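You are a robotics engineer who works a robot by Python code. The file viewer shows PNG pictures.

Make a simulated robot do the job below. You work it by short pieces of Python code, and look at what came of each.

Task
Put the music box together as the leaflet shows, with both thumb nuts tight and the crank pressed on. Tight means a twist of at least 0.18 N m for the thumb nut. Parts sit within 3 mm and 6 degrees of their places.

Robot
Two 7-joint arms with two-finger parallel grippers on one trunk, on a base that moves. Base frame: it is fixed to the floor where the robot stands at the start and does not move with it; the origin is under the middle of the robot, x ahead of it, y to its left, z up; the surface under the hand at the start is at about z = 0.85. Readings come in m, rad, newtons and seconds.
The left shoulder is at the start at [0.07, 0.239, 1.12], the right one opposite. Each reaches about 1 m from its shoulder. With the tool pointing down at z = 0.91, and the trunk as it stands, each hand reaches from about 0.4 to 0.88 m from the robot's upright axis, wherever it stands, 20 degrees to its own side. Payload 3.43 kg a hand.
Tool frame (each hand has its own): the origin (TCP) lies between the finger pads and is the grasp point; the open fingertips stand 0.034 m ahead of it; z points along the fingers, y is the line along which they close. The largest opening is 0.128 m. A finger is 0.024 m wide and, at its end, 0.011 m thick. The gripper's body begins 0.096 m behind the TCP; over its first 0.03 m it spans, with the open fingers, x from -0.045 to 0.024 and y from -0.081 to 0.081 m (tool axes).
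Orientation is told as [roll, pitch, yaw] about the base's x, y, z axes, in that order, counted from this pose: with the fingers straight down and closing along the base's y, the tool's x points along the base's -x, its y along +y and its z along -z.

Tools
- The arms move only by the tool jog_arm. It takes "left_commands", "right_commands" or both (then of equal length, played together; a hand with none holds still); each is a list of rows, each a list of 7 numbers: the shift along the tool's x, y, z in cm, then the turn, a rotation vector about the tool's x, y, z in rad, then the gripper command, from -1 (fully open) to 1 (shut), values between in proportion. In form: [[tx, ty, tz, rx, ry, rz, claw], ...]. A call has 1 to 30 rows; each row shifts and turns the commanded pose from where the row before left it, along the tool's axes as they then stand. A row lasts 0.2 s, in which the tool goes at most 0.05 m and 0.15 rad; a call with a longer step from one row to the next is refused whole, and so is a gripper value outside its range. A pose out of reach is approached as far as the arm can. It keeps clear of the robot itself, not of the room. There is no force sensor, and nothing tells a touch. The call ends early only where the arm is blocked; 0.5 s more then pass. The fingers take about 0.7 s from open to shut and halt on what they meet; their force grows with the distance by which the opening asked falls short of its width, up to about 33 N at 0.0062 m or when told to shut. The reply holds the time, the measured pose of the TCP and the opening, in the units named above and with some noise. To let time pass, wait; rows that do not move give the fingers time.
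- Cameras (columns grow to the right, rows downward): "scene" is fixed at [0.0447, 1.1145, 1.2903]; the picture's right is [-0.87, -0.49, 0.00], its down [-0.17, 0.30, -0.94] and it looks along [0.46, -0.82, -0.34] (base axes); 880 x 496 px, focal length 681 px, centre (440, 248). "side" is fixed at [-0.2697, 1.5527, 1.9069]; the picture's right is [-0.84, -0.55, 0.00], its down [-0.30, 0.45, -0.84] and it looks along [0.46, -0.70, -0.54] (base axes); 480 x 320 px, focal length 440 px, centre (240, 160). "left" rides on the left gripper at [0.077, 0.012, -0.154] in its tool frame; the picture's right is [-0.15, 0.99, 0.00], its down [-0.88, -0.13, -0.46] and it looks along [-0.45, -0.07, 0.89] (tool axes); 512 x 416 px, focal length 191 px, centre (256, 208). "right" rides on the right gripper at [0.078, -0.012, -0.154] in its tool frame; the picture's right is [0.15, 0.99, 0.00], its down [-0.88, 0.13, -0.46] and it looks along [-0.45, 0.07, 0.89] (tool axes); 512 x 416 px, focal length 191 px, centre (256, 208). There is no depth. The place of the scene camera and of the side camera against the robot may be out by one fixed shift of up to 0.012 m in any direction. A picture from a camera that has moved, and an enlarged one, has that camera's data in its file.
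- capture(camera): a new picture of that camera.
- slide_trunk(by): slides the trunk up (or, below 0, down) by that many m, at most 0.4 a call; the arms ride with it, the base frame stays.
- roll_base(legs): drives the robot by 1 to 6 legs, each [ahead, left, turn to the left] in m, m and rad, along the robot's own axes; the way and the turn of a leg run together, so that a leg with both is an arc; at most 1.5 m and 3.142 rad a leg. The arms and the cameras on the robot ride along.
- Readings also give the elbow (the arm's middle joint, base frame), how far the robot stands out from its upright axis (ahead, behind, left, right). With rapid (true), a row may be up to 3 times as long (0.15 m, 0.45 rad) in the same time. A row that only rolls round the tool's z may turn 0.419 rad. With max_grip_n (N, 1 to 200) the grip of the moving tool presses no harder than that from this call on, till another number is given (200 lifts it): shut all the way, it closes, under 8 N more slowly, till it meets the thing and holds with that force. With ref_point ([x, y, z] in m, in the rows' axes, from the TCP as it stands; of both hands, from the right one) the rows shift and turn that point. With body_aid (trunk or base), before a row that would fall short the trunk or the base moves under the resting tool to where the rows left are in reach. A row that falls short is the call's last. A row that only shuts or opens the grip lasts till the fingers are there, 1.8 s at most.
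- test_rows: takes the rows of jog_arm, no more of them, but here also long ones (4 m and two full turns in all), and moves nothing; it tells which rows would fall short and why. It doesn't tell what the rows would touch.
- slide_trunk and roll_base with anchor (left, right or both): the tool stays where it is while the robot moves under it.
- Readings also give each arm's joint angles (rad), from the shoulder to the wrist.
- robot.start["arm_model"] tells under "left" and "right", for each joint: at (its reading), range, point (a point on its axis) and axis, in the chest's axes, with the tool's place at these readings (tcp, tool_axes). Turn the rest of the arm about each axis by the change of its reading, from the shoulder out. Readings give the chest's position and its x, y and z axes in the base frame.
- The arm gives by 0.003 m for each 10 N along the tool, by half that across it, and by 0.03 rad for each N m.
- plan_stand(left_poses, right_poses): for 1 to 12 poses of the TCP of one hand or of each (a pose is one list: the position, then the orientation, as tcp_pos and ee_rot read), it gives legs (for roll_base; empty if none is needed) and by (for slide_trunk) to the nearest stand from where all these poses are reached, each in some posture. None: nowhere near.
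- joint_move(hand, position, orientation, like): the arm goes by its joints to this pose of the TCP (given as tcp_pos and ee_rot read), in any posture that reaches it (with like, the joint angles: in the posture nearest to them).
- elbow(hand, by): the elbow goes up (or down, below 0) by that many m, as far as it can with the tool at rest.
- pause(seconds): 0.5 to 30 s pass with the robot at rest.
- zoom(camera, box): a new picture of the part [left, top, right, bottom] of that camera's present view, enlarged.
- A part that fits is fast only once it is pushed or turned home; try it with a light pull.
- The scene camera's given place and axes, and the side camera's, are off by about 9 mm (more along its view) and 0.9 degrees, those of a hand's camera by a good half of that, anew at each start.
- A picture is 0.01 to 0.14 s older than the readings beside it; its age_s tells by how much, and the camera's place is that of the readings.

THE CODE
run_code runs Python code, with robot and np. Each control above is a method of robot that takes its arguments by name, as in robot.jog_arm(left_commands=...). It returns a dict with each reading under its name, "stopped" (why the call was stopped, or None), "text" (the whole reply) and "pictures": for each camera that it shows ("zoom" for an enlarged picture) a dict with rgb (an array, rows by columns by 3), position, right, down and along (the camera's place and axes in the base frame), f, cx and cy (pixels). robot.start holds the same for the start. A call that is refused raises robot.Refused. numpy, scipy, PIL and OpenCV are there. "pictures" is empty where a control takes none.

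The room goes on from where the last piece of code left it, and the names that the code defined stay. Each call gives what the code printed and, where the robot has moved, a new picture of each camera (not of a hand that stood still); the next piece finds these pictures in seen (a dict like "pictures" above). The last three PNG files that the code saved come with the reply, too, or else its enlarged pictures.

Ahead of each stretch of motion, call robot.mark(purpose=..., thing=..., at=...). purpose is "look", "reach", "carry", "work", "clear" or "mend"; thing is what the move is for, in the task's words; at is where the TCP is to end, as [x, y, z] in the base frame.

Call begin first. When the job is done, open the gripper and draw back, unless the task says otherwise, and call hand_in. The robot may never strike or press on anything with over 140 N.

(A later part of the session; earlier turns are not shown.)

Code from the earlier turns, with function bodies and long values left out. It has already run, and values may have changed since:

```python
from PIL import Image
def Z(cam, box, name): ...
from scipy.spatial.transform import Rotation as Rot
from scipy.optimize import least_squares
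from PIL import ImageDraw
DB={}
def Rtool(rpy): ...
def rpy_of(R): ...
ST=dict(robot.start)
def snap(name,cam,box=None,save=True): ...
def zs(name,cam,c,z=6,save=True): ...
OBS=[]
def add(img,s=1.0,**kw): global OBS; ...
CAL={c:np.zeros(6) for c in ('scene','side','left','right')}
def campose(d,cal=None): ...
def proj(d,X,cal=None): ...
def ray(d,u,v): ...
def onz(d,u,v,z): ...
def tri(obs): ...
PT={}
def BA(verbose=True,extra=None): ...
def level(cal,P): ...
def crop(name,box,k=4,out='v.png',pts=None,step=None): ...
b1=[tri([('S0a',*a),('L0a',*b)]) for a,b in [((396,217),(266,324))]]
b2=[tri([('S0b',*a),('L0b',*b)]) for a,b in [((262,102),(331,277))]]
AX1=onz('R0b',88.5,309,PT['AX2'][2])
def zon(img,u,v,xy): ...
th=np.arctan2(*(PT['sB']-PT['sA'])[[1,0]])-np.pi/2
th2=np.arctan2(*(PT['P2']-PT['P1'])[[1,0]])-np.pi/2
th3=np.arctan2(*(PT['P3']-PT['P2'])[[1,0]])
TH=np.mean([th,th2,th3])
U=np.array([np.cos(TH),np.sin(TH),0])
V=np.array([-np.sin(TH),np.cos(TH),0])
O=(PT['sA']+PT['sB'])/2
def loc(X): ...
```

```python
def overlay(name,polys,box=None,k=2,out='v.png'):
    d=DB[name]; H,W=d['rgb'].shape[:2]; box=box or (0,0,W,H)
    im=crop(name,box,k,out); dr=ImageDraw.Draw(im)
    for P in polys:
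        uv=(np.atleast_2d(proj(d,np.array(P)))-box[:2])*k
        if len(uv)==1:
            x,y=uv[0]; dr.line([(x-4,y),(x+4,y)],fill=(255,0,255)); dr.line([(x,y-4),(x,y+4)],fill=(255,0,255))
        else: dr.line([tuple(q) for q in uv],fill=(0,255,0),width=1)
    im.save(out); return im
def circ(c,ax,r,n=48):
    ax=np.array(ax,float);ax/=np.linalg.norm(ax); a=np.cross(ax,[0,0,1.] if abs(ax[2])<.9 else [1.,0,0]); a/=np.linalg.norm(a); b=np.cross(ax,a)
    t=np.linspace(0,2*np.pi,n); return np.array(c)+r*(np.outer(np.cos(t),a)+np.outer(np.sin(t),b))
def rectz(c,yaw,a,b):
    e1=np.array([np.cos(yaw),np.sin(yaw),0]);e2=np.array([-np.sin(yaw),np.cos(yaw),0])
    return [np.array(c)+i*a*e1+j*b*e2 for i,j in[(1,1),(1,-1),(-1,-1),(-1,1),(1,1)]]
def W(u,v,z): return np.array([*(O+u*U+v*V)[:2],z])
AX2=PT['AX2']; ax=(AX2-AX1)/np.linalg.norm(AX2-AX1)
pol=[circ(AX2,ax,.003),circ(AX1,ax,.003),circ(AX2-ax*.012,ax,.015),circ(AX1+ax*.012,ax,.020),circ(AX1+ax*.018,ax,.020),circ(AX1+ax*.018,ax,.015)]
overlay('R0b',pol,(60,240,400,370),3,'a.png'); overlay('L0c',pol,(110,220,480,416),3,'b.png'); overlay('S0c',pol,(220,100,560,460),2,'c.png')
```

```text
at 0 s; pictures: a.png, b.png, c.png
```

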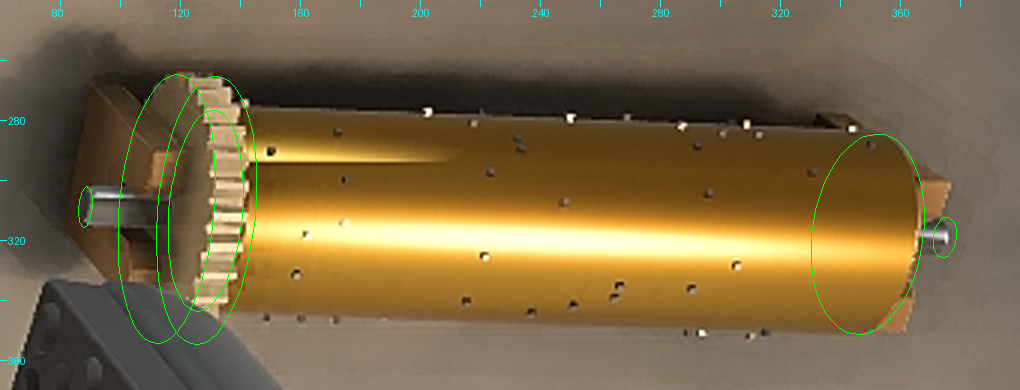

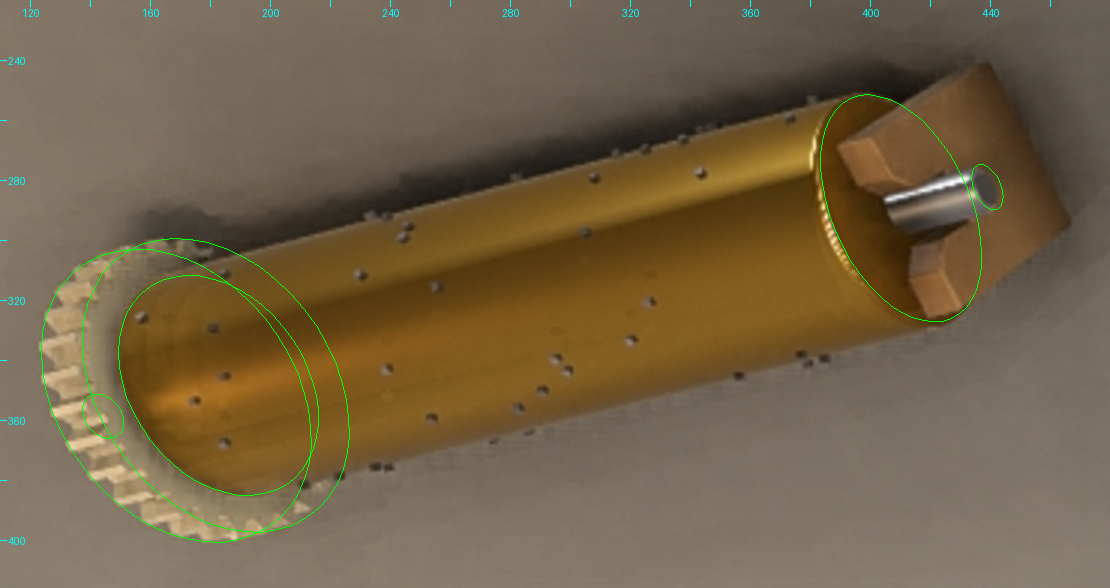

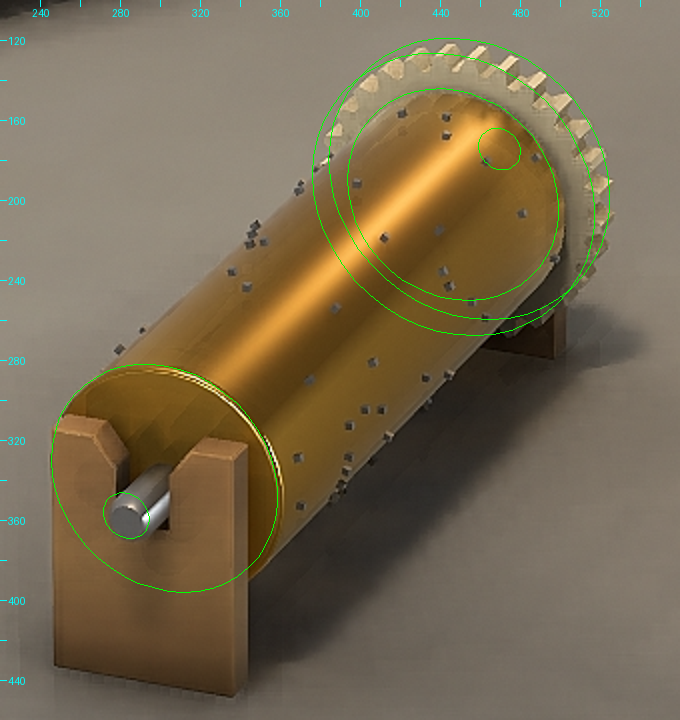

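```python
def gcmd(w): return float(np.clip(1-2*w/0.128,-1,1))
CMD={h:np.array([*ST[h+'_tcp_pos'],*ST[h+'_ee_rot'],0.128]) for h in('left','right')}
LOG=[]
def plan(q0,wps,v=0.035,w=0.13,sm=2.0):
    # wps: list of (q, optional speed m/row); linear pieces, corners rounded by a moving mean
    T=[0.];Q=[np.array(q0,float)]
    for wp in wps:
        q,vv=(wp if isinstance(wp,tuple) else (wp,v)); q=np.array(q,float); a=Q[-1]
        dq=q-a; ang=np.linalg.norm(dq[3:6]); pure=np.linalg.norm(dq[:5])<1e-9
        T.append(T[-1]+max(np.linalg.norm(dq[:3])/vv,ang/(0.40 if pure else w),0.5)); Q.append(q)
    T=np.array(T);Q=np.array(Q); n=int(np.ceil(T[-1]+sm)); T*= (n-sm)/T[-1]
    out=[]
    for k in range(1,n+1):
        ts=k-np.linspace(0,sm,21); out.append([np.mean(np.interp(ts,T,Q[:,j])) for j in range(7)])
    out=np.array(out); out[-1]=Q[-1]; return out
def torows(q0,qs):
    rows=[];a=np.array(q0,float)
    for q in qs:
        Ra,Rb=Rtool(a[3:6]),Rtool(q[3:6])
        rows.append([*(Ra.T@(q[:3]-a[:3])*100),*Rot.from_matrix(Ra.T@Rb).as_rotvec(),gcmd(q[6])]); a=np.array(q)
    return [[float(x) for x in r] for r in rows]
def upd(r):
    for k in r:
        if k not in('pictures','text'): ST[k]=r[k]
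def report(h='left'):
    m=np.array([*ST[h+'_tcp_pos'],*ST[h+'_ee_rot']]); e=m-CMD[h][:6]; e[3:]=(e[3:]+np.pi)%(2*np.pi)-np.pi
    print(h,'t',ST['clock'],'meas',m,'err mm',np.round(e[:3]*1e3,1),'mrad',np.round(e[3:]*1e3,1),'w',ST[h+'_grip_width'],'j',ST[h+'_joint angles'],'stop',ST['stopped'])
def run(qs,h='left',**kw):
    qs=np.atleast_2d(qs)
    for i in range(0,len(qs),30):
        part=qs[i:i+30]; r=robot.jog_arm(**{h+'_commands':torows(CMD[h],part)},**kw); upd(r); CMD[h]=np.array(part[-1]); LOG.append((h,CMD[h].copy(),dict(ST)))
        report(h)
        if r['stopped']: print(r['text']); break
    return r
def go(wps,h='left',v=0.035,w=0.13,sm=2.0,**kw): return run(plan(CMD[h],wps,v,w,sm),h,**kw)
def Q(p,yaw,g,roll=0,pitch=0): return np.array([*p,roll,pitch,yaw,g],float)
def test(qs,h='left'):
    r=robot.test_rows(**{h+'_commands':torows(CMD[h],qs)}); print(r['text']); return r
C0=(AX1+AX2)/2; yawC=np.arctan2(ax[1],ax[0]); print(C0,np.degrees(yawC))
up=lambda p,dz: np.array(p)+[0,0,dz]
Hc=(PT['H1']+PT['H2'])/2; yH=np.arctan2(*(PT['H2']-PT['H1'])[[1,0]])-np.pi/2; print(Hc,np.degrees(yH))
seq=[Q(up(C0,.1),yawC,.06),Q(up(C0,.022),yawC,.06),Q(up(C0,.12),yawC,.06),Q(W(.049,-.0033,1.0),TH+np.pi/2,.06),Q(W(.049,-.0033,.936),TH+np.pi/2,.06),Q(W(.049,-.0033,1.0),TH+np.pi/2,.06)]
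r=test(seq)
r=test(seq+[Q(up(Hc,.1),yH,.12),Q(up(Hc,.025),yH,.12),Q(up(Hc,.1),yH,.12),Q(W(0,0,1.0),TH-np.pi,.1),Q(W(0,0,.94),TH-np.pi,.1)])
r=test(seq+[Q(up(Hc,.1),yH+np.pi,.12),Q(up(Hc,.025),yH+np.pi,.12),Q(up(Hc,.1),yH+np.pi,.12),Q(W(0,0,1.0),TH,.1),Q(W(0,0,.94),TH,.1)])
print(r.keys())
```

```text
[0.5107 0.2565 0.8758] 96.18323341970589
[0.6466 0.0829 0.8636] -23.88379604740669
every row is in reach
left hand would fall short: row 7, 8, 9, 10 (row 7: joint 1, 2 at its end (1 is at the shoulder); short by 0.098 m and 0.471 rad; another posture of the arm reaches the last pose; with body_aid the robot looks for a place from which the rows are in reach)
left hand would fall short: row 7, 8, 9, 10 (row 7: joint 2, 7 at its end (1 is at the shoulder); short by 0.238 m and 0.419 rad; another posture of the arm reaches the last pose; with body_aid the robot looks for a place from which the rows are in reach)
dict_keys(['stopped', 'text', 'left hand would fall short', 'pictures'])
at 0 s; pictures: scene, side
```

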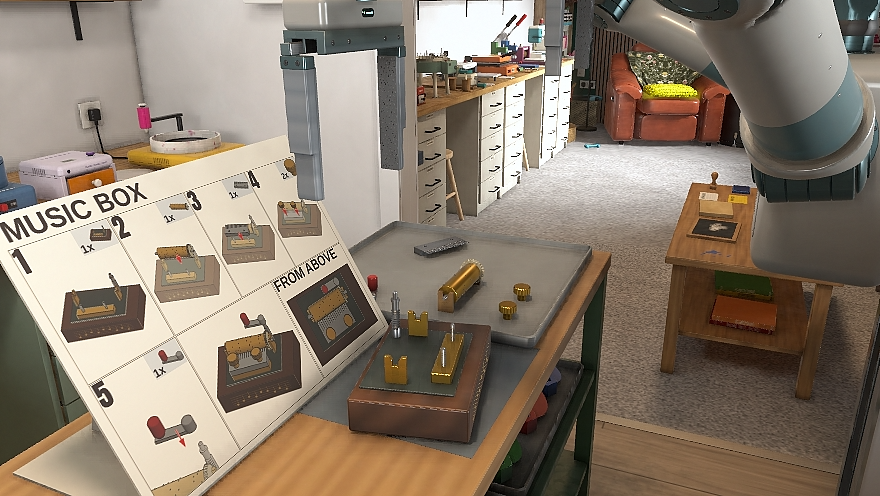

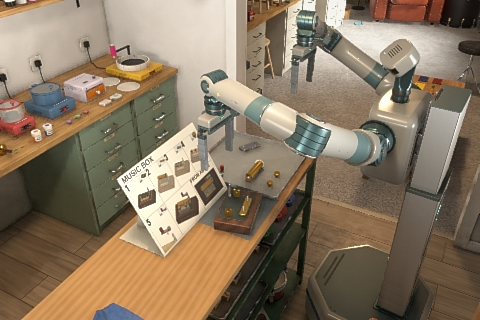

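```python
AM=robot.start['arm_model']
def FK(h,q,full=False,chest=None):
    m=AM[h]; Rm=np.eye(3); t=np.zeros(3); pts=[]
    for i in range(7):
        a=np.array(m['axis'][i]);a/=np.linalg.norm(a); p=np.array(m['point'][i]); pts.append(Rm@p+t)
        Ri=Rot.from_rotvec(a*(q[i]-m['at'][i])).as_matrix(); t=t+Rm@(p-Ri@p); Rm=Rm@Ri
    c=np.array(ST['chest position']) if chest is None else chest; Rc=np.array(ST['chest axes']).T
    P=c+Rc@(Rm@np.array(m['tcp'])+t); Rt=Rc@Rm@np.array(m['tool_axes']).T
    return (P,Rt,[c+Rc@p for p in pts]) if full else (P,Rt)
print(FK('left',ST['left_joint angles'],True))
def IK(h,q,q0,wq=0.01,chest=None):
    rg=np.array(AM[h]['range'])
    def f(x):
        P,Rt=FK(h,x,chest=chest); return np.r_[(P-q[:3])*10,Rot.from_matrix(Rt@Rtool(q[3:6]).T).as_rotvec()*3,wq*(x-q0)]
    s=least_squares(f,np.clip(q0,rg[:,0]+.02,rg[:,1]-.02),bounds=(rg[:,0]+.01,rg[:,1]-.01)); return s.x,np.linalg.norm(s.fun[:6])
qj=np.array(ST['left_joint angles'])
full=seq+[Q(up(Hc,.1),yH,.12),Q(up(Hc,.025),yH,.12),Q(up(Hc,.1),yH,.12),Q(W(0,0,1.0),TH-np.pi,.1),Q(W(0,0,.94),TH-np.pi,.1)]
a=CMD['left']
for q in full:
    for s in np.linspace(0,1,5)[1:]: qj,e=IK('left',a+(q-a)*s,qj)
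    a=q; print(q[:3],qj,round(e,4),FK('left',qj,True)[2][3])
print(robot.plan_stand(left_poses=[[float(x) for x in q[:6]] for q in full])['text'])
```

```text
(array([0.4675, 0.5612, 1.1472]), array([[-1.    ,  0.0002,  0.0021],
       [ 0.0003,  1.    ,  0.0022],
       [-0.0021,  0.0022, -1.    ]]), [array([0.0696, 0.1633, 1.12  ]), array([0.0696, 0.2395, 1.1199]), array([0.08  , 0.3517, 1.1817]), array([0.1364, 0.6081, 1.3305]), array([0.2454, 0.6119, 1.3581]), array([0.467 , 0.5606, 1.3832]), array([0.4671, 0.5608, 1.3282])])
[0.5107 0.2565 0.9758] [-0.6519  2.5556  0.5335  2.0787  2.1335 -0.9482  2.5844] 0.0001 [0.314  0.4625 1.394 ]
[0.5107 0.2565 0.8978] [-0.8115  2.5556  0.5198  2.1089  1.9394 -0.8337  2.7193] 0.0 [0.3545 0.4629 1.3513]
[0.5107 0.2565 0.9958] [-0.6495  2.513   0.6034  2.0639  2.1313 -1.0362  2.5949] 0.0 [0.3071 0.4764 1.3884]
[0.4436 0.5175 1.    ] [-0.1567  1.9876  0.1294  1.9805  1.9372 -1.3752  2.3323] 0.0 [0.1293 0.6295 1.29  ]
[0.4436 0.5175 0.936 ] [-0.2588  1.9409  0.102   2.0188  1.8299 -1.2679  2.3743] 0.0 [0.1415 0.6377 1.2644]
[0.4436 0.5175 1.    ] [-0.157   1.9868  0.1303  1.9805  1.9366 -1.3761  2.3327] 0.0 [0.1293 0.6297 1.2897]
[0.6466 0.0829 0.9636] [-1.1419  2.5556  1.1874  1.7887  1.8776 -1.21    0.6889] 0.8105 [0.4145 0.4511 1.2643]
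[0.6466 0.0829 0.8886] [-1.1419  2.5556  1.0262  1.847   1.8307 -1.0238  0.703 ] 0.964 [0.4153 0.4531 1.2595]
[0.6466 0.0829 0.9636] [-1.1419  2.5556  1.1874  1.7887  1.8776 -1.21    0.6888] 0.8105 [0.4145 0.4511 1.2643]
[0.3962 0.5048 1.    ] [-0.9696  1.6117  1.3023  2.1256  1.7705 -1.8391 -2.1943] 0.0 [0.1149 0.6663 1.1406]
[0.3962 0.5048 0.94  ] [-1.0534  1.5768  1.2216  2.1641  1.6678 -1.7083 -2.2082] 0.0 [0.104  0.6677 1.1267]
legs: []
by: 0.0
at 0 s; pictures: scene, side
```

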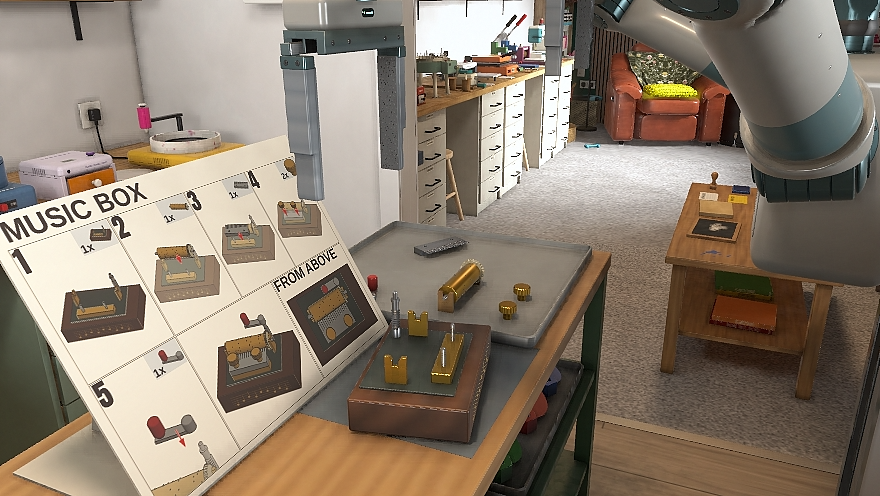

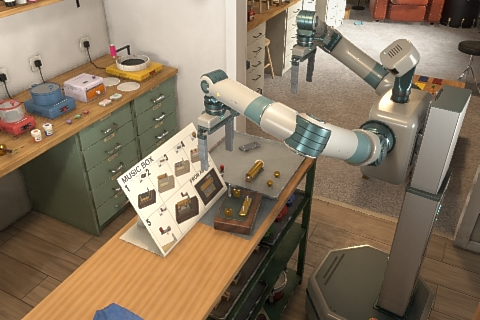

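```python
q0=np.array(ST['left_joint angles'])
qA=Q(up(C0,.11),yawC,.128)
for guess in ([1.6,.6,-1.2,2.0,1.3,-1.5,2.3],[1.9,.8,-1.5,2.0,1.6,-1.4,2.3],[1.2,.6,-0.9,2.0,1.2,-1.6,2.3],[2.3,.7,-1.9,2.0,1.8,-1.2,2.3]):
    qe,e=IK('left',qA,np.array(guess),0.02); print('end',qe,round(e,4),'elbow',FK('left',qe,True)[2][3])
    for s in np.linspace(0,1,7)[1:]:
        P,Rt,pts=FK('left',q0+(qe-q0)*s,True); print('    ',P,np.round(rpy_of(Rt),2),'tip',P+.034*Rt[:,2],'elb',pts[3])
qj=qe
qj,_=IK('left',qA,np.array([1.6,.6,-1.2,2.0,1.3,-1.5,2.3]),0.02)
a=qA
more=[Q(up(PT['N2'],.1),TH,.05),Q(up(PT['N2'],.02),TH,.05),Q(W(0,.03,1.0),TH,.05),Q(W(0,.03,.95),TH,.05),Q(W(0,-.03,.95),TH,.05),Q([.62,.34,.99],-1.4,.05)]
for q in full+more:
    for s in np.linspace(0,1,9)[1:]: qj,e=IK('left',a+(q-a)*s,qj)
    a=q; print(q[:3],qj,round(e,4),FK('left',qj,True)[2][3])
```

```text
end [ 1.6044  0.8826 -1.3149  2.0719  1.7279 -1.8065  2.8896] 0.0001 elbow [0.3658 0.5503 1.1382]
     [0.4182 0.5985 1.0841] [-0.11  0.05  0.5 ] tip [0.4185 0.5945 1.0503] elb [0.085  0.6468 1.2559]
     [0.4097 0.5779 1.0109] [-0.15  0.19  0.87] tip [0.4095 0.5696 0.9779] elb [0.0822 0.6661 1.17  ]
     [0.4346 0.5121 0.9586] [-0.09  0.32  1.14] tip [0.433  0.5011 0.9265] elb [0.1266 0.6649 1.0988]
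     [0.4708 0.4217 0.9416] [0.02 0.34 1.35] tip [0.4678 0.4109 0.9095] elb [0.2042 0.6437 1.0641]
     [0.4983 0.3298 0.9551] [0.08 0.21 1.51] tip [0.4953 0.3228 0.9219] elb [0.2922 0.6046 1.0775]
     [0.5107 0.2565 0.9858] [-0.    0.    1.68] tip [0.5107 0.2565 0.9518] elb [0.3658 0.5503 1.1382]
end [ 1.8729  0.896  -1.6701  2.072   1.8015 -1.6012  2.849 ] 0.0001 elbow [0.3504 0.5537 1.2041]
     [0.4187 0.6007 1.0805] [-0.13  0.04  0.51] tip [0.4197 0.5962 1.0468] elb [0.0792 0.6471 1.2555]
     [0.4164 0.5736 1.0032] [-0.21  0.2   0.87] tip [0.4174 0.564  0.9706] elb [0.0777 0.6663 1.1689]
     [0.4483 0.4961 0.9525] [-0.16  0.36  1.12] tip [0.448  0.4832 0.921 ] elb [0.1284 0.6648 1.103 ]
     [0.4848 0.3967 0.9411] [-0.04  0.39  1.31] tip [0.4828 0.3841 0.9096] elb [0.2108 0.6436 1.083 ]
     [0.5054 0.308  0.9574] [0.05 0.25 1.48] tip [0.5029 0.2998 0.9245] elb [0.2949 0.6054 1.1191]
     [0.5107 0.2565 0.9858] [0.   0.   1.68] tip [0.5107 0.2565 0.9518] elb [0.3504 0.5537 1.2041]
end [ 1.3871  0.821  -1.017   2.0719  1.6637 -1.9971  2.9149] 0.0002 elbow [0.3799 0.5341 1.0798]
     [0.4174 0.5964 1.0845] [-0.09  0.06  0.48] tip [0.4169 0.5927 1.0507] elb [0.09   0.6477 1.2526]
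     [0.4049 0.5788 1.013 ] [-0.11  0.2   0.86] tip [0.4035 0.5712 0.9799] elb [0.0881 0.6665 1.1639]
     [0.4251 0.5195 0.9598] [-0.04  0.31  1.14] tip [0.4221 0.5096 0.9274] elb [0.1305 0.6636 1.0868]
     [0.4603 0.4349 0.9394] [0.06 0.3  1.36] tip [0.4562 0.4254 0.907 ] elb [0.2061 0.6392 1.0408]
     [0.4924 0.3422 0.9514] [0.1  0.18 1.52] tip [0.4888 0.3362 0.9182] elb [0.2965 0.5951 1.0379]
     [0.5107 0.2565 0.9858] [-0.    0.    1.68] tip [0.5107 0.2565 0.9518] elb [0.3799 0.5341 1.0798]
end [ 2.2212  0.8154 -2.1431  2.072   1.9242 -1.3155  2.7628] 0.0001 elbow [0.3301 0.5325 1.2959]
     [0.421  0.6009 1.0695] [-0.18  0.04  0.52] tip [0.423  0.5949 1.0361] elb [0.0731 0.6496 1.2481]
     [0.4315 0.5563 0.9842] [-0.31  0.24  0.84] tip [0.4341 0.5438 0.9526] elb [0.0799 0.6676 1.1552]
     [0.474  0.4534 0.9392] [-0.27  0.43  1.04] tip [0.4749 0.437  0.9094] elb [0.1469 0.6616 1.0971]
     [0.506  0.3391 0.9385] [-0.11  0.47  1.21] tip [0.5042 0.3233 0.9085] elb [0.2393 0.6339 1.1035]
     [0.5129 0.2627 0.9572] [0.03 0.3  1.4 ] tip [0.5103 0.2528 0.9248] elb [0.3126 0.5892 1.1773]
     [0.5107 0.2565 0.9858] [0.   0.   1.68] tip [0.5107 0.2565 0.9518] elb [0.3301 0.5325 1.2959]
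[0.5107 0.2565 0.9758] [ 1.588   0.886  -1.3224  2.079   1.71   -1.7933  2.8888] 0.0 [0.365  0.5513 1.1331]
[0.5107 0.2565 0.8978] [ 1.4605  0.9032 -1.3857  2.1092  1.5624 -1.6901  2.878 ] 0.0 [0.359 0.556 1.094]
[0.5107 0.2565 0.9958] [ 1.621   0.8789 -1.3079  2.0642  1.7457 -1.8196  2.8903] 0.0 [0.3665 0.5493 1.1434]
[0.4436 0.5175 1.    ] [ 1.6017  1.4421 -1.2716  1.9808  1.7101 -1.8707  2.4592] 0.0 [0.1553 0.6604 1.1323]
[0.4436 0.5175 0.936 ] [ 1.5013  1.4754 -1.3465  2.0191  1.6324 -1.7134  2.4461] 0.0 [0.1425 0.6629 1.1222]
[0.4436 0.5175 1.    ] [ 1.6022  1.4421 -1.2722  1.9808  1.7101 -1.8706  2.4592] 0.0 [0.1553 0.6604 1.1323]
[0.6466 0.0829 0.9636] [ 1.5774  0.379  -1.3625  1.5185  1.5658 -1.7814  0.7229] 0.0 [0.4795 0.3683 1.1294]
[0.6466 0.0829 0.8886] [ 1.4775  0.3908 -1.4113  1.5408  1.4801 -1.6914  0.7209] 0.0 [0.4768 0.3728 1.0871]
[0.6466 0.0829 0.9636] [ 1.5774  0.379  -1.3626  1.5185  1.5658 -1.7814  0.7229] 0.0 [0.4795 0.3683 1.1294]
[0.3962 0.5048 1.    ] [ 1.5061  1.528  -1.151   2.1258  1.7613 -1.8724 -2.1874] 0.0 [0.1186 0.6663 1.1301]
[0.3962 0.5048 0.94  ] [ 1.4115  1.5651 -1.2401  2.1644  1.6665 -1.7133 -2.2076] 0.0 [0.1043 0.6677 1.1251]
[0.4163 0.2899 0.9724] [ 1.6073  1.0701 -1.309   2.3617  1.7949 -1.7632  1.6436] 0.0 [0.3026 0.6002 1.137 ]
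[0.4163 0.2899 0.8924] [ 1.4515  1.0894 -1.3959  2.3948  1.5838 -1.6582  1.6292] 0.0 [0.2957 0.6043 1.0986]
[0.3865 0.5332 1.    ] [ 1.598   1.5837 -1.2505  2.0904  1.7483 -1.8711  0.8616] 0.0 [0.0949 0.6683 1.1309]
[0.3865 0.5332 0.95  ] [ 1.5259  1.6158 -1.3299  2.124   1.6764 -1.7363  0.8451] 0.0 [0.0824 0.6689 1.1272]
[0.4059 0.4764 0.95  ] [ 1.5316  1.5008 -1.3253  2.1898  1.6893 -1.7401  1.0268] 0.0 [0.1316 0.6647 1.1255]
[0.62 0.34 0.99] [ 1.599   0.8739 -1.3243  1.6564  1.6129 -1.8362 -0.6095] 0.0 [0.3686 0.5477 1.1364]
at 0 s; pictures: none, as the robot has not moved
```

```python
yC=yawC-np.pi
for z in (1.05,1.08):
  qA=Q([*C0[:2],z],yC,.128)
  for guess in ([1.75,.8,-1.3,2.0,1.8,-1.8,-.3],[1.9,.8,-1.5,2.0,1.6,-1.4,-.3]):
    qe,e=IK('left',qA,np.array(guess),0.02); print('end',qe,round(e,4),'elbow',FK('left',qe,True)[2][3])
    for s in np.linspace(0,1,7)[1:]:
        P,Rt,pts=FK('left',q0+(qe-q0)*s,True); print('    ',P,np.round(rpy_of(Rt),2),'tips',P+.034*Rt[:,2]+.075*Rt[:,1],P+.034*Rt[:,2]-.075*Rt[:,1])
```

```text
end [ 1.7491  0.8617 -1.3257  2.0102  1.8472 -1.8599 -0.2593] 0.0 elbow [0.3665 0.544  1.1815]
     [0.4171 0.597  1.0922] [-0.14 -0.02 -0.02] tips [0.4195 0.6665 1.0481] [0.4161 0.518  1.069 ]
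     [0.4111 0.5744 1.0272] [-0.29 -0.06 -0.16] tips [0.4242 0.6355 0.9736] [0.3989 0.4937 1.0158]
     [0.4397 0.5069 0.9858] [-0.37 -0.14 -0.4 ] tips [0.4696 0.5569 0.9276] [0.408  0.431  0.9811]
     [0.4774 0.4162 0.9818] [-0.33 -0.2  -0.74] tips [0.526  0.4528 0.9263] [0.4235 0.3544 0.9743]
     [0.5029 0.326  1.0082] [-0.18 -0.18 -1.12] tips [0.5673 0.3479 0.9618] [0.4326 0.2879 0.9888]
     [0.5107 0.2565 1.05  ] [ 0.   -0.   -1.46] tips [0.5853 0.2646 1.016 ] [0.4361 0.2484 1.016 ]
end [ 1.9377  0.8762 -1.58    2.0102  1.9015 -1.7152 -0.3057] 0.0001 elbow [0.3492 0.5477 1.2271]
     [0.4174 0.5986 1.0898] [-0.15 -0.04 -0.01] tips [0.42   0.6676 1.0449] [0.4173 0.5193 1.0676]
     [0.4158 0.5716 1.0221] [-0.31 -0.09 -0.15] tips [0.43   0.6312 0.9671] [0.4043 0.4906 1.0126]
     [0.4492 0.4962 0.9822] [-0.39 -0.18 -0.4 ] tips [0.4812 0.5437 0.923 ] [0.4172 0.4203 0.9795]
     [0.487  0.3994 0.9823] [-0.35 -0.25 -0.75] tips [0.5377 0.4329 0.9267] [0.4322 0.3384 0.9759]
     [0.5076 0.3114 1.0103] [-0.18 -0.21 -1.14] tips [0.5731 0.3307 0.9643] [0.4367 0.2743 0.9908]
     [0.5107 0.2565 1.05  ] [ 0.   -0.   -1.46] tips [0.5853 0.2646 1.016 ] [0.4361 0.2484 1.016 ]
end [ 1.7964  0.8452 -1.3077  1.9716  1.8919 -1.9009 -0.2622] 0.0 elbow [0.3679 0.5391 1.1972]
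     [0.4165 0.5968 1.0959] [-0.15 -0.03 -0.02] tips [0.4191 0.6659 1.0511] [0.4158 0.5176 1.0735]
     [0.4114 0.574  1.0346] [-0.3  -0.07 -0.16] tips [0.4249 0.634  0.9799] [0.3994 0.4931 1.0245]
     [0.4414 0.5066 0.9978] [-0.39 -0.15 -0.4 ] tips [0.472  0.555  0.9387] [0.4095 0.4307 0.9947]
     [0.48   0.4162 0.9996] [-0.35 -0.22 -0.74] tips [0.5291 0.4511 0.9435] [0.4256 0.3547 0.9933]
     [0.505  0.3263 1.0321] [-0.19 -0.19 -1.13] tips [0.5696 0.347  0.9855] [0.4343 0.2885 1.0133]
     [0.5107 0.2565 1.08  ] [ 0.   -0.   -1.46] tips [0.5853 0.2646 1.046 ] [0.4361 0.2484 1.046 ]
end [ 1.9793  0.862  -1.5576  1.9717  1.9465 -1.7598 -0.3152] 0.0001 elbow [0.3482 0.5434 1.241 ]
     [0.4169 0.5984 1.0936] [-0.16 -0.04 -0.01] tips [0.4196 0.6669 1.048 ] [0.4169 0.5189 1.0721]
     [0.416  0.5713 1.0297] [-0.33 -0.1  -0.15] tips [0.4307 0.6299 0.9738] [0.4045 0.4902 1.0216]
     [0.4507 0.4963 0.9946] [-0.41 -0.19 -0.41] tips [0.4834 0.5423 0.9346] [0.4183 0.4206 0.9934]
     [0.4892 0.4002 1.0004] [-0.36 -0.27 -0.76] tips [0.5405 0.432  0.9444] [0.4338 0.3396 0.995 ]
     [0.5094 0.3123 1.0344] [-0.19 -0.22 -1.15] tips [0.5751 0.3305 0.9882] [0.4382 0.2757 1.0154]
     [0.5107 0.2565 1.08  ] [ 0.   -0.   -1.46] tips [0.5853 0.2646 1.046 ] [0.4361 0.2484 1.046 ]
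at 0 s; pictures: none, as the robot has not moved
```

```python
for p,yw in [((.44,.44,1.10),-.6),((.46,.38,1.12),-.8),((.48,.32,1.12),-1.1),((.43,.40,1.08),-.7),((.40,.45,1.08),-.6),((.51,.2565,1.13),yC)]:
  for guess in ([1.75,1.,-1.3,2.0,1.8,-1.8,0],[2.0,1.,-1.6,2.0,1.8,-1.6,0]):
    qe,e=IK('left',Q(p,yw,.128),np.array(guess),0.02); zt=[];zc=[];tl=[];xm=[]
    for s in np.linspace(0,1,21):
        P,Rt=FK('left',q0+(qe-q0)*s); zc.append(P[2]); zt.append(P[2]+.034*Rt[2,2]-.075*abs(Rt[2,1])); tl.append(np.arccos(-Rt[2,2])); xm.append(P[0])
    print(p,qe,round(e,3),'minTCP %.3f mintip %.3f tilt %.2f x %.3f..%.3f'%(min(zc),min(zt),max(tl),min(xm),max(xm)))
```

```text
code18:6: RuntimeWarning: invalid value encountered in arccos
  P,Rt=FK('left',q0+(qe-q0)*s); zc.append(P[2]); zt.append(P[2]+.034*Rt[2,2]-.075*abs(Rt[2,1])); tl.append(np.arccos(-Rt[2,2])); xm.append(P[0])
(0.44, 0.44, 1.1) [ 1.9776  1.2729 -1.4228  2.0044  1.9292 -1.9971  0.2191] 0.0 minTCP 1.041 mintip 0.988 tilt nan x 0.376..0.468
(0.44, 0.44, 1.1) [ 2.1266  1.2754 -1.6047  2.0044  1.9441 -1.9468  0.1981] 0.0 minTCP 1.036 mintip 0.981 tilt nan x 0.375..0.468
(0.46, 0.38, 1.12) [ 1.9474  1.1244 -1.3541  1.9908  1.9755 -1.9971  0.1736] 0.0 minTCP 1.040 mintip 0.983 tilt nan x 0.388..0.468
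(0.46, 0.38, 1.12) [ 2.1403  1.1321 -1.6039  1.9909  2.0039 -1.9035  0.1287] 0.0 minTCP 1.034 mintip 0.975 tilt nan x 0.389..0.468
(0.48, 0.32, 1.12) [ 1.8756  0.9809 -1.2787  1.9811  1.9727 -1.9869  0.0119] 0.0 minTCP 1.029 mintip 0.970 tilt nan x 0.398..0.480
(0.48, 0.32, 1.12) [ 2.1033  0.9985 -1.5849  1.9811  2.0193 -1.8447 -0.0565] 0.0 minTCP 1.023 mintip 0.963 tilt nan x 0.400..0.482
(0.43, 0.4, 1.08) [ 1.8392  1.2365 -1.2905  2.1129  1.9446 -1.9712  0.266 ] 0.0 minTCP 1.034 mintip 0.981 tilt nan x 0.379..0.468
(0.43, 0.4, 1.08) [ 2.1052  1.2468 -1.6147  2.1129  1.9667 -1.8725  0.2234] 0.0 minTCP 1.026 mintip 0.971 tilt nan x 0.379..0.468
(0.4, 0.45, 1.08) [ 1.9219  1.3742 -1.3599  2.121   1.9445 -1.9971  0.2362] 0.0 minTCP 1.045 mintip 0.995 tilt nan x 0.363..0.468
(0.4, 0.45, 1.08) [ 2.1147  1.378  -1.5803  2.121   1.9528 -1.9542  0.2177] 0.0 minTCP 1.039 mintip 0.988 tilt nan x 0.361..0.468
(0.51, 0.2565, 1.13) [ 1.8586  0.8099 -1.2594  1.8963  1.9533 -1.9835 -0.2633] 0.0 minTCP 1.016 mintip 0.955 tilt nan x 0.408..0.512
(0.51, 0.2565, 1.13) [ 2.0587  0.8335 -1.5406  1.8964  2.0175 -1.8266 -0.3364] 0.0 minTCP 1.014 mintip 0.952 tilt nan x 0.410..0.514
at 0 s; pictures: none, as the robot has not moved
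```

```python
robot.mark(purpose='reach',thing='cylinder',at=[float(C0[0]),float(C0[1]),0.898])
try:
    r=robot.joint_move(hand='left',position=[.43,.40,1.08],orientation=[0,0,-.7],like=[1.88,1.24,-1.34,2.11,1.945,-1.96,0.26])
    upd(r); CMD['left']=Q([.43,.40,1.08],-.7,.128); print(r['text']); report(); LOG.append(('left',CMD['left'].copy(),dict(ST)))
except robot.Refused as e: print('refused',e)
```

```text
clock: 6.7
left_tcp_pos: [0.4306, 0.3991, 1.0804]
left_ee_rot: [-0.006, -0.003, -0.697]
left_grip_width: 0.1281
left_joint angles: [1.854, 1.239, -1.293, 2.121, 1.96, -1.972, 0.279]
left_elbow: [0.228, 0.6359, 1.1716]
right_tcp_pos: [0.4419, 0.0114, 1.2073]
right_ee_rot: [-0.003, 0.003, 0.0]
right_grip_width: 0.1279
right_joint angles: [1.943, 0.183, -1.093, 1.73, -1.077, 2.011, -1.393]
right_elbow: [0.4594, -0.2879, 1.2906]
trunk travel left (down, up): [-0.6, 0.34]
robot x, y, heading: [0.001, -0.0005, 0.001]
stands out: [0.541, 0.299, 0.714, 0.358]
chest position: [0.0041, 0.0019, 1.1185]
chest axes: [[1.0, 0.0, -0.0035], [0.0, 1.0, -0.0017], [0.0035, 0.0017, 1.0]]
left t 6.7 meas [ 0.4306  0.3991  1.0804 -0.006  -0.003  -0.697 ] err mm [ 0.6 -0.9  0.4] mrad [-6. -3.  3.] w 0.1281 j [1.854, 1.239, -1.293, 2.121, 1.96, -1.972, 0.279] stop None
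at 7 s; pictures: scene, left, side
```

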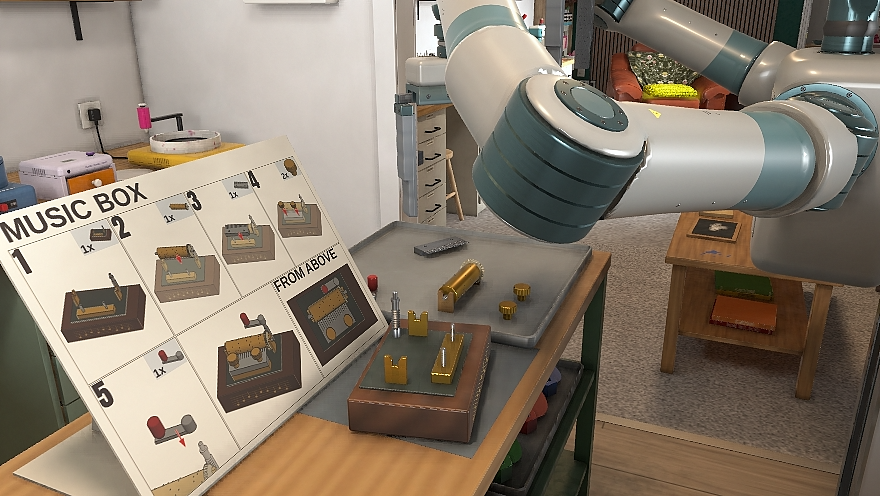

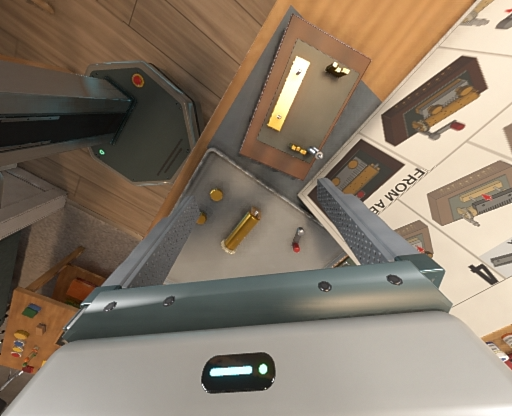

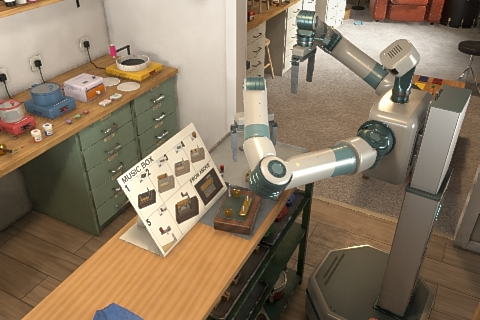

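```python
zs('L1a','left',(312,78),save=False); zs('L1b','left',(298,135),save=False); zs('L1c','left',(235,215),save=False); zs('L1d','left',(300,238),save=False)
def marks(name,names,k=2,out='v.png',box=None):
    d=DB[name];H,Wd=d['rgb'].shape[:2]; box=box or (0,0,Wd,H)
    for n in names:
        uv=proj(d,PT[n])
        if box[0]<uv[0]<box[2] and box[1]<uv[1]<box[3]: print(name,n,np.round(uv,1))
    return crop(name,box,k,out)
def side(ims,out):
    Wd=sum(i.width for i in ims);H=max(i.height for i in ims); o=Image.new('RGB',(Wd,H)); x=0
    for i in ims: o.paste(i,(x,0)); x+=i.width
    o.save(out)
marks('L1a',PT,2,'a.png'); marks('L1b',PT,2,'b.png'); i1=marks('L1c',PT,2,'c.png',(20,30,440,416)); i2=crop('L1d',(190,120,320,310),4,'c.png'); side([i1,i2],'c.png')
```

```text
L1a K2 [163.5  71.9]
L1a K3 [243.2 114.7]
L1a sB [185.1 162.6]
L1b K1 [ 73.6 148.2]
L1b K4 [146.7 181.8]
L1b P1 [  8.6 233.6]
L1b sA [148.4  99.5]
L1b sh [395.  334.4]
L1c AX2 [397.5 182.6]
L1c N1 [ 49.3 230.6]
L1c N2 [146.3  87.7]
at 7 s; pictures: a.png, b.png, c.png
```

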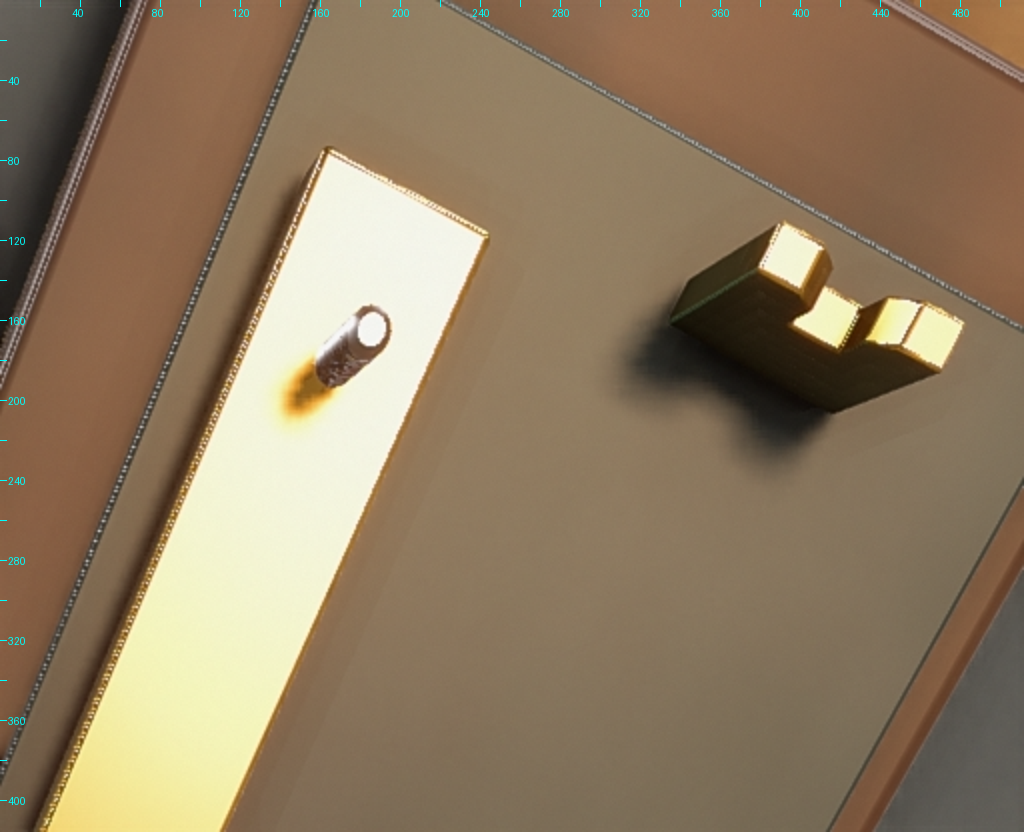

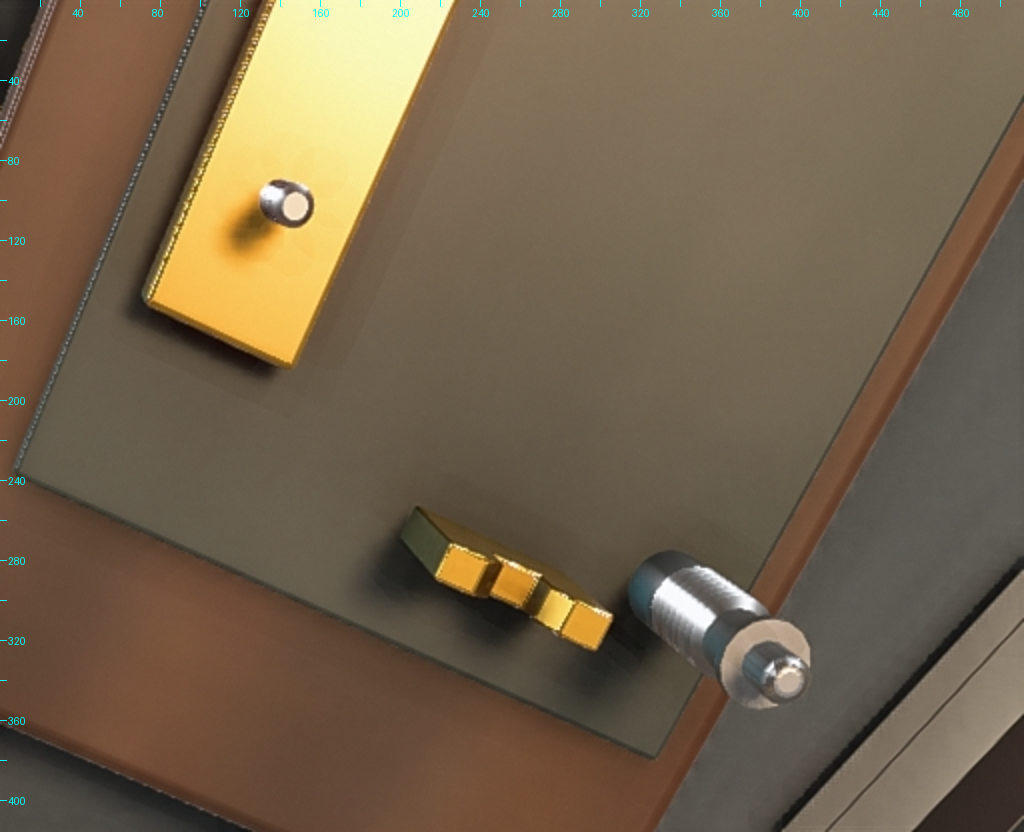

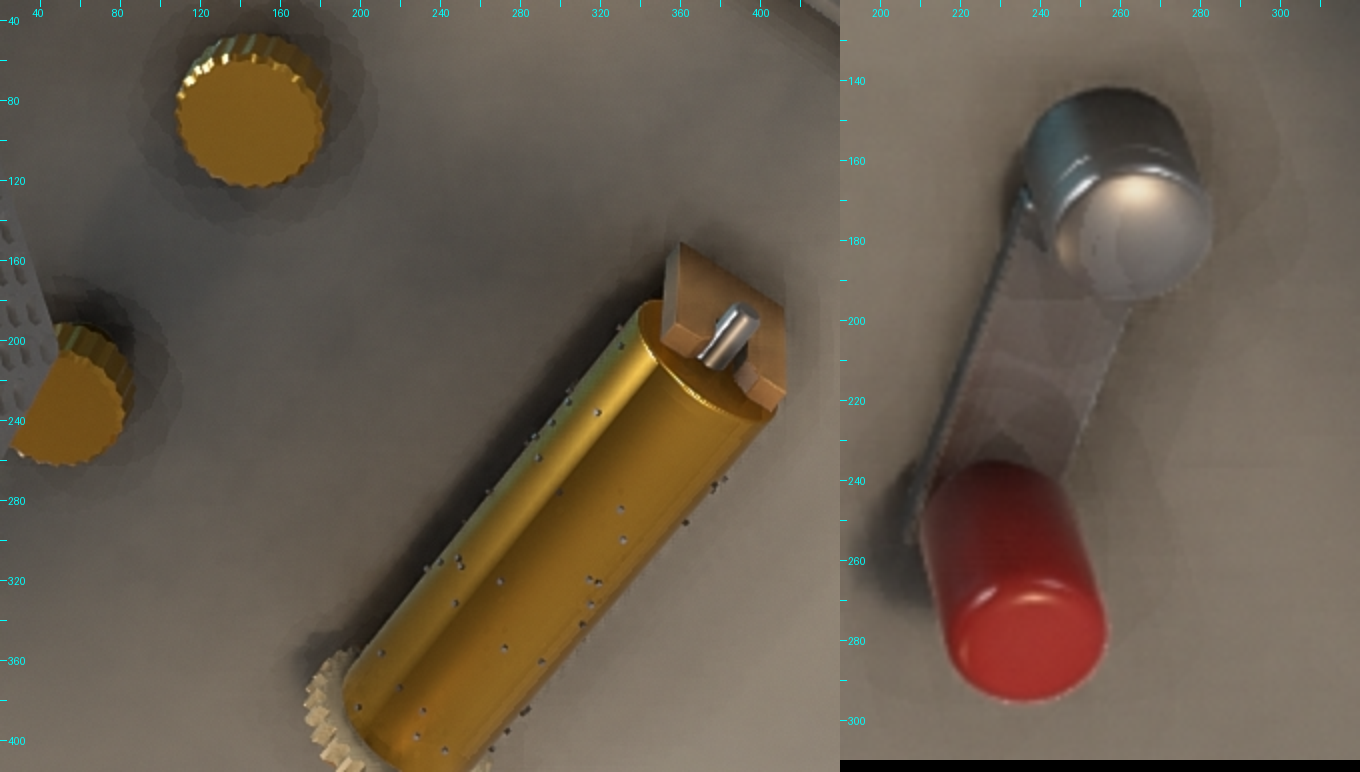

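```python
add('L1a',K2=(163.5,73.5),K3=(244,117),sB=(185.7,164.5),B2=(413,159.5))
add('L1b',K1=(73.5,151),K4=(145.5,182),P1=(8,235.5),P4=(327,378.5),sA=(147.5,103),sh=(393.7,340.5),B1=(257,290.5))
add('L1c',N2=(145,91),AX2=(393,186.5))
add('L1d',KN=(236.5,281),HB=(263,177))
add('S0d',1.5,KN=(442,166),HB=(432,274)); add('D0b',HB=(98,210.5))
add('L0a',B1=(266,324)); add('S0a',1.5,B1=(396,217)); add('L0b',B2=(331,277)); add('S0b',1.5,B2=(262,102))
VN={}
def vkey(d): return (d['cam'],)+tuple(np.round(d['position'],4))+tuple(np.round(d['along'],4))
def campose(d,cal=None,vn=None):
    cal=CAL[d['cam']] if cal is None else cal
    if vn is None: vn=VN.get(vkey(d),np.zeros(6))
    if '_R' not in d:
        Rm=np.array([d['right'],d['down'],d['along']]).T; U_,_,Vt=np.linalg.svd(Rm); d['_R']=U_@Vt
    Rm=d['_R']; cal=cal+vn
    return np.array(d['position'])+Rm@cal[:3], Rm@Rot.from_rotvec(cal[3:]).as_matrix()
def proj(d,X,cal=None,vn=None):
    if isinstance(d,str): d=DB[d]
    c,Rm=campose(d,cal,vn); q=(np.atleast_2d(X)-c)@Rm
    uv=np.stack([d['cx']+d['f']*q[:,0]/q[:,2], d['cy']+d['f']*q[:,1]/q[:,2]],1)
    return uv[0] if np.ndim(X)==1 else uv
SV=[0.0003,0.0007]
def BA(verbose=True,extra=None,show=None):
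    names=sorted({o[1] for o in OBS if sum(1 for q in OBS if q[1]==o[1])>1})
    obs=[o for o in OBS if o[1] in names]; cams=list(CAL)
    imgs=sorted({o[0] for o in obs}); by={i:[o for o in obs if o[0]==i] for i in imgs}; obs=[o for i in imgs for o in by[i]]
    vk={i:vkey(DB[i]) for i in imgs}; views=sorted({vk[i] for i in imgs if vk[i][0] in('left','right')})
    nP=len(names)
    x0=np.concatenate([CAL[c] for c in cams]+[PT[n] if n in PT else tri([(o[0],o[2],o[3]) for o in obs if o[1]==n]) for n in names]+[VN.get(v,np.zeros(6)) for v in views])
    def un(x): return {c:x[6*i:6*i+6] for i,c in enumerate(cams)},{n:x[24+3*i:27+3*i] for i,n in enumerate(names)},{v:x[24+3*nP+6*i:30+3*nP+6*i] for i,v in enumerate(views)}
    def res(x):
        cal,P,vn=un(x); r=[]
        for i in imgs:
            d=DB[i]; uv=proj(d,np.array([P[o[1]] for o in by[i]]),cal[d['cam']],vn.get(vk[i],np.zeros(6)))
            r+=list(((uv-np.array([o[2:4] for o in by[i]]))/np.array([[o[4]] for o in by[i]])).ravel())
        for c in cams:
            st,sr=(0.009,0.010) if c in('scene','side') else (0.003,0.0055)
            r+=list(cal[c][:3]/st)+list(cal[c][3:]/sr)
        for v in views: r+=list(vn[v][:3]/SV[0])+list(vn[v][3:]/SV[1])
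        if extra: r+=list(extra(cal,P))
        return np.array(r)
    s=least_squares(res,x0,x_scale=0.001,loss='soft_l1',f_scale=2,max_nfev=40)
    cal,P,vn=un(s.x); CAL.update(cal); PT.update(P); VN.update(vn)
    cov=np.linalg.inv(s.jac.T@s.jac); sd=np.sqrt(np.diag(cov))
    if verbose:
        for i,c in enumerate(cams): print(c,CAL[c],'sd',sd[6*i:6*i+6])
        for i,n in enumerate(names):
            if show is None or n in show: print(n,P[n],'sd',sd[24+3*i:27+3*i])
        for v in views: print(' view',v[0],np.array(v[1:4]),np.round(vn[v]*1e3,2))
        r=res(s.x); print('rms',np.sqrt(np.mean(r[:2*len(obs)]**2)))
        for i,o in enumerate(obs):
            if np.hypot(*r[2*i:2*i+2])>2: print('  out',o,r[2*i:2*i+2])
BA(extra=level)
zs('L1e','left',(185,215),save=False); zs('L1f','left',(335,200),save=False)
def toolpts(name,pts,h='left'):
    d=DB[name]; return d[h+'_p']+np.array(pts)@Rtool(d[h+'_r']).T
for n,s,o in (('L1e',-1,'a.png'),('L1f',1,'b.png')):
    overlay(n,[toolpts(n,[(.012,s*.064,-.02),(.012,s*.064,.034),(-.012,s*.064,.034),(-.012,s*.064,-.02)]),toolpts(n,[(.012,s*.064,.034),(.012,s*.075,.034),(.012,s*.075,0)])],None,2,o)
```

```text
scene [-0.015   0.0061  0.0148  0.0053  0.0018  0.0096] sd [0.0023 0.003  0.003  0.0021 0.0031 0.0029]
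side [-0.0003 -0.0015  0.0053 -0.0063  0.0014  0.0059] sd [0.0048 0.0047 0.0063 0.0025 0.0031 0.0037]
left [-0.0001 -0.0062 -0.001  -0.0002 -0.0044 -0.0047] sd [0.0011 0.0017 0.0022 0.0027 0.0022 0.003 ]
right [-0.0016  0.0037 -0.0009  0.0058  0.0045  0.0033] sd [0.0025 0.0026 0.0023 0.0039 0.0032 0.0029]
AX2 [0.5029 0.3206 0.8756] sd [0.0016 0.0015 0.0031]
B1 [0.4608 0.4636 0.9118] sd [0.0013 0.0011 0.003 ]
B2 [0.4241 0.5711 0.9115] sd [0.0012 0.001  0.003 ]
H1 [0.634  0.0544 0.8629] sd [0.0026 0.0026 0.0033]
H2 [0.6583 0.1096 0.8629] sd [0.0026 0.0024 0.0033]
HB [0.6175 0.3414 0.8661] sd [0.0021 0.0018 0.0033]
K1 [0.4008 0.4557 0.9022] sd [0.0011 0.001  0.003 ]
K2 [0.37   0.5463 0.9024] sd [0.001  0.0009 0.003 ]
K3 [0.3897 0.5531 0.9024] sd [0.0011 0.001  0.003 ]
K4 [0.4208 0.4628 0.9024] sd [0.0012 0.0011 0.003 ]
KN [0.6383 0.3056 0.8785] sd [0.0022 0.0019 0.0033]
N1 [0.423  0.2199 0.8722] sd [0.0015 0.0017 0.0031]
N2 [0.4157 0.2895 0.8724] sd [0.0014 0.0014 0.0031]
P1 [0.4032 0.4271 0.8901] sd [0.0012 0.0011 0.0031]
P2 [0.3569 0.5628 0.8902] sd [0.001  0.0009 0.0031]
P3 [0.4549 0.5962 0.8901] sd [0.0013 0.0011 0.0031]
P4 [0.5008 0.4606 0.8902] sd [0.0015 0.0012 0.0031]
sA [0.4051 0.476  0.9247] sd [0.0011 0.001  0.0029]
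sB [0.3856 0.5329 0.9248] sd [0.0011 0.0009 0.0029]
sh [0.4835 0.4777 0.9505] sd [0.0014 0.0012 0.0029]
 view left [0.3789 0.4585 1.2334] [-0.01 -0.06  0.07 -0.12  0.43 -0.48]
 view left [0.3952 0.5755 1.298 ] [ 0.01  0.01 -0.08  0.12 -0.51  0.4 ]
 view right [0.3642 0.0013 1.3618] [-0.02  0.03 -0.01  0.08  0.07  0.05]
rms 0.6879696365317703
  out ('D0a', 'sh', 188, 35, 1.0) [-0.0272 -2.5807]
  out ('D0a', 'P2', 288, 256, 1.0) [-0.6637  2.7511]
  out ('L1c', 'AX2', 393, 186.5, 1.0) [ 1.8751 -0.7828]
  out ('S0c', 'AX2', 283, 361, 1.5) [ 0.3528 -2.1248]
at 7 s; pictures: a.png, b.png
```

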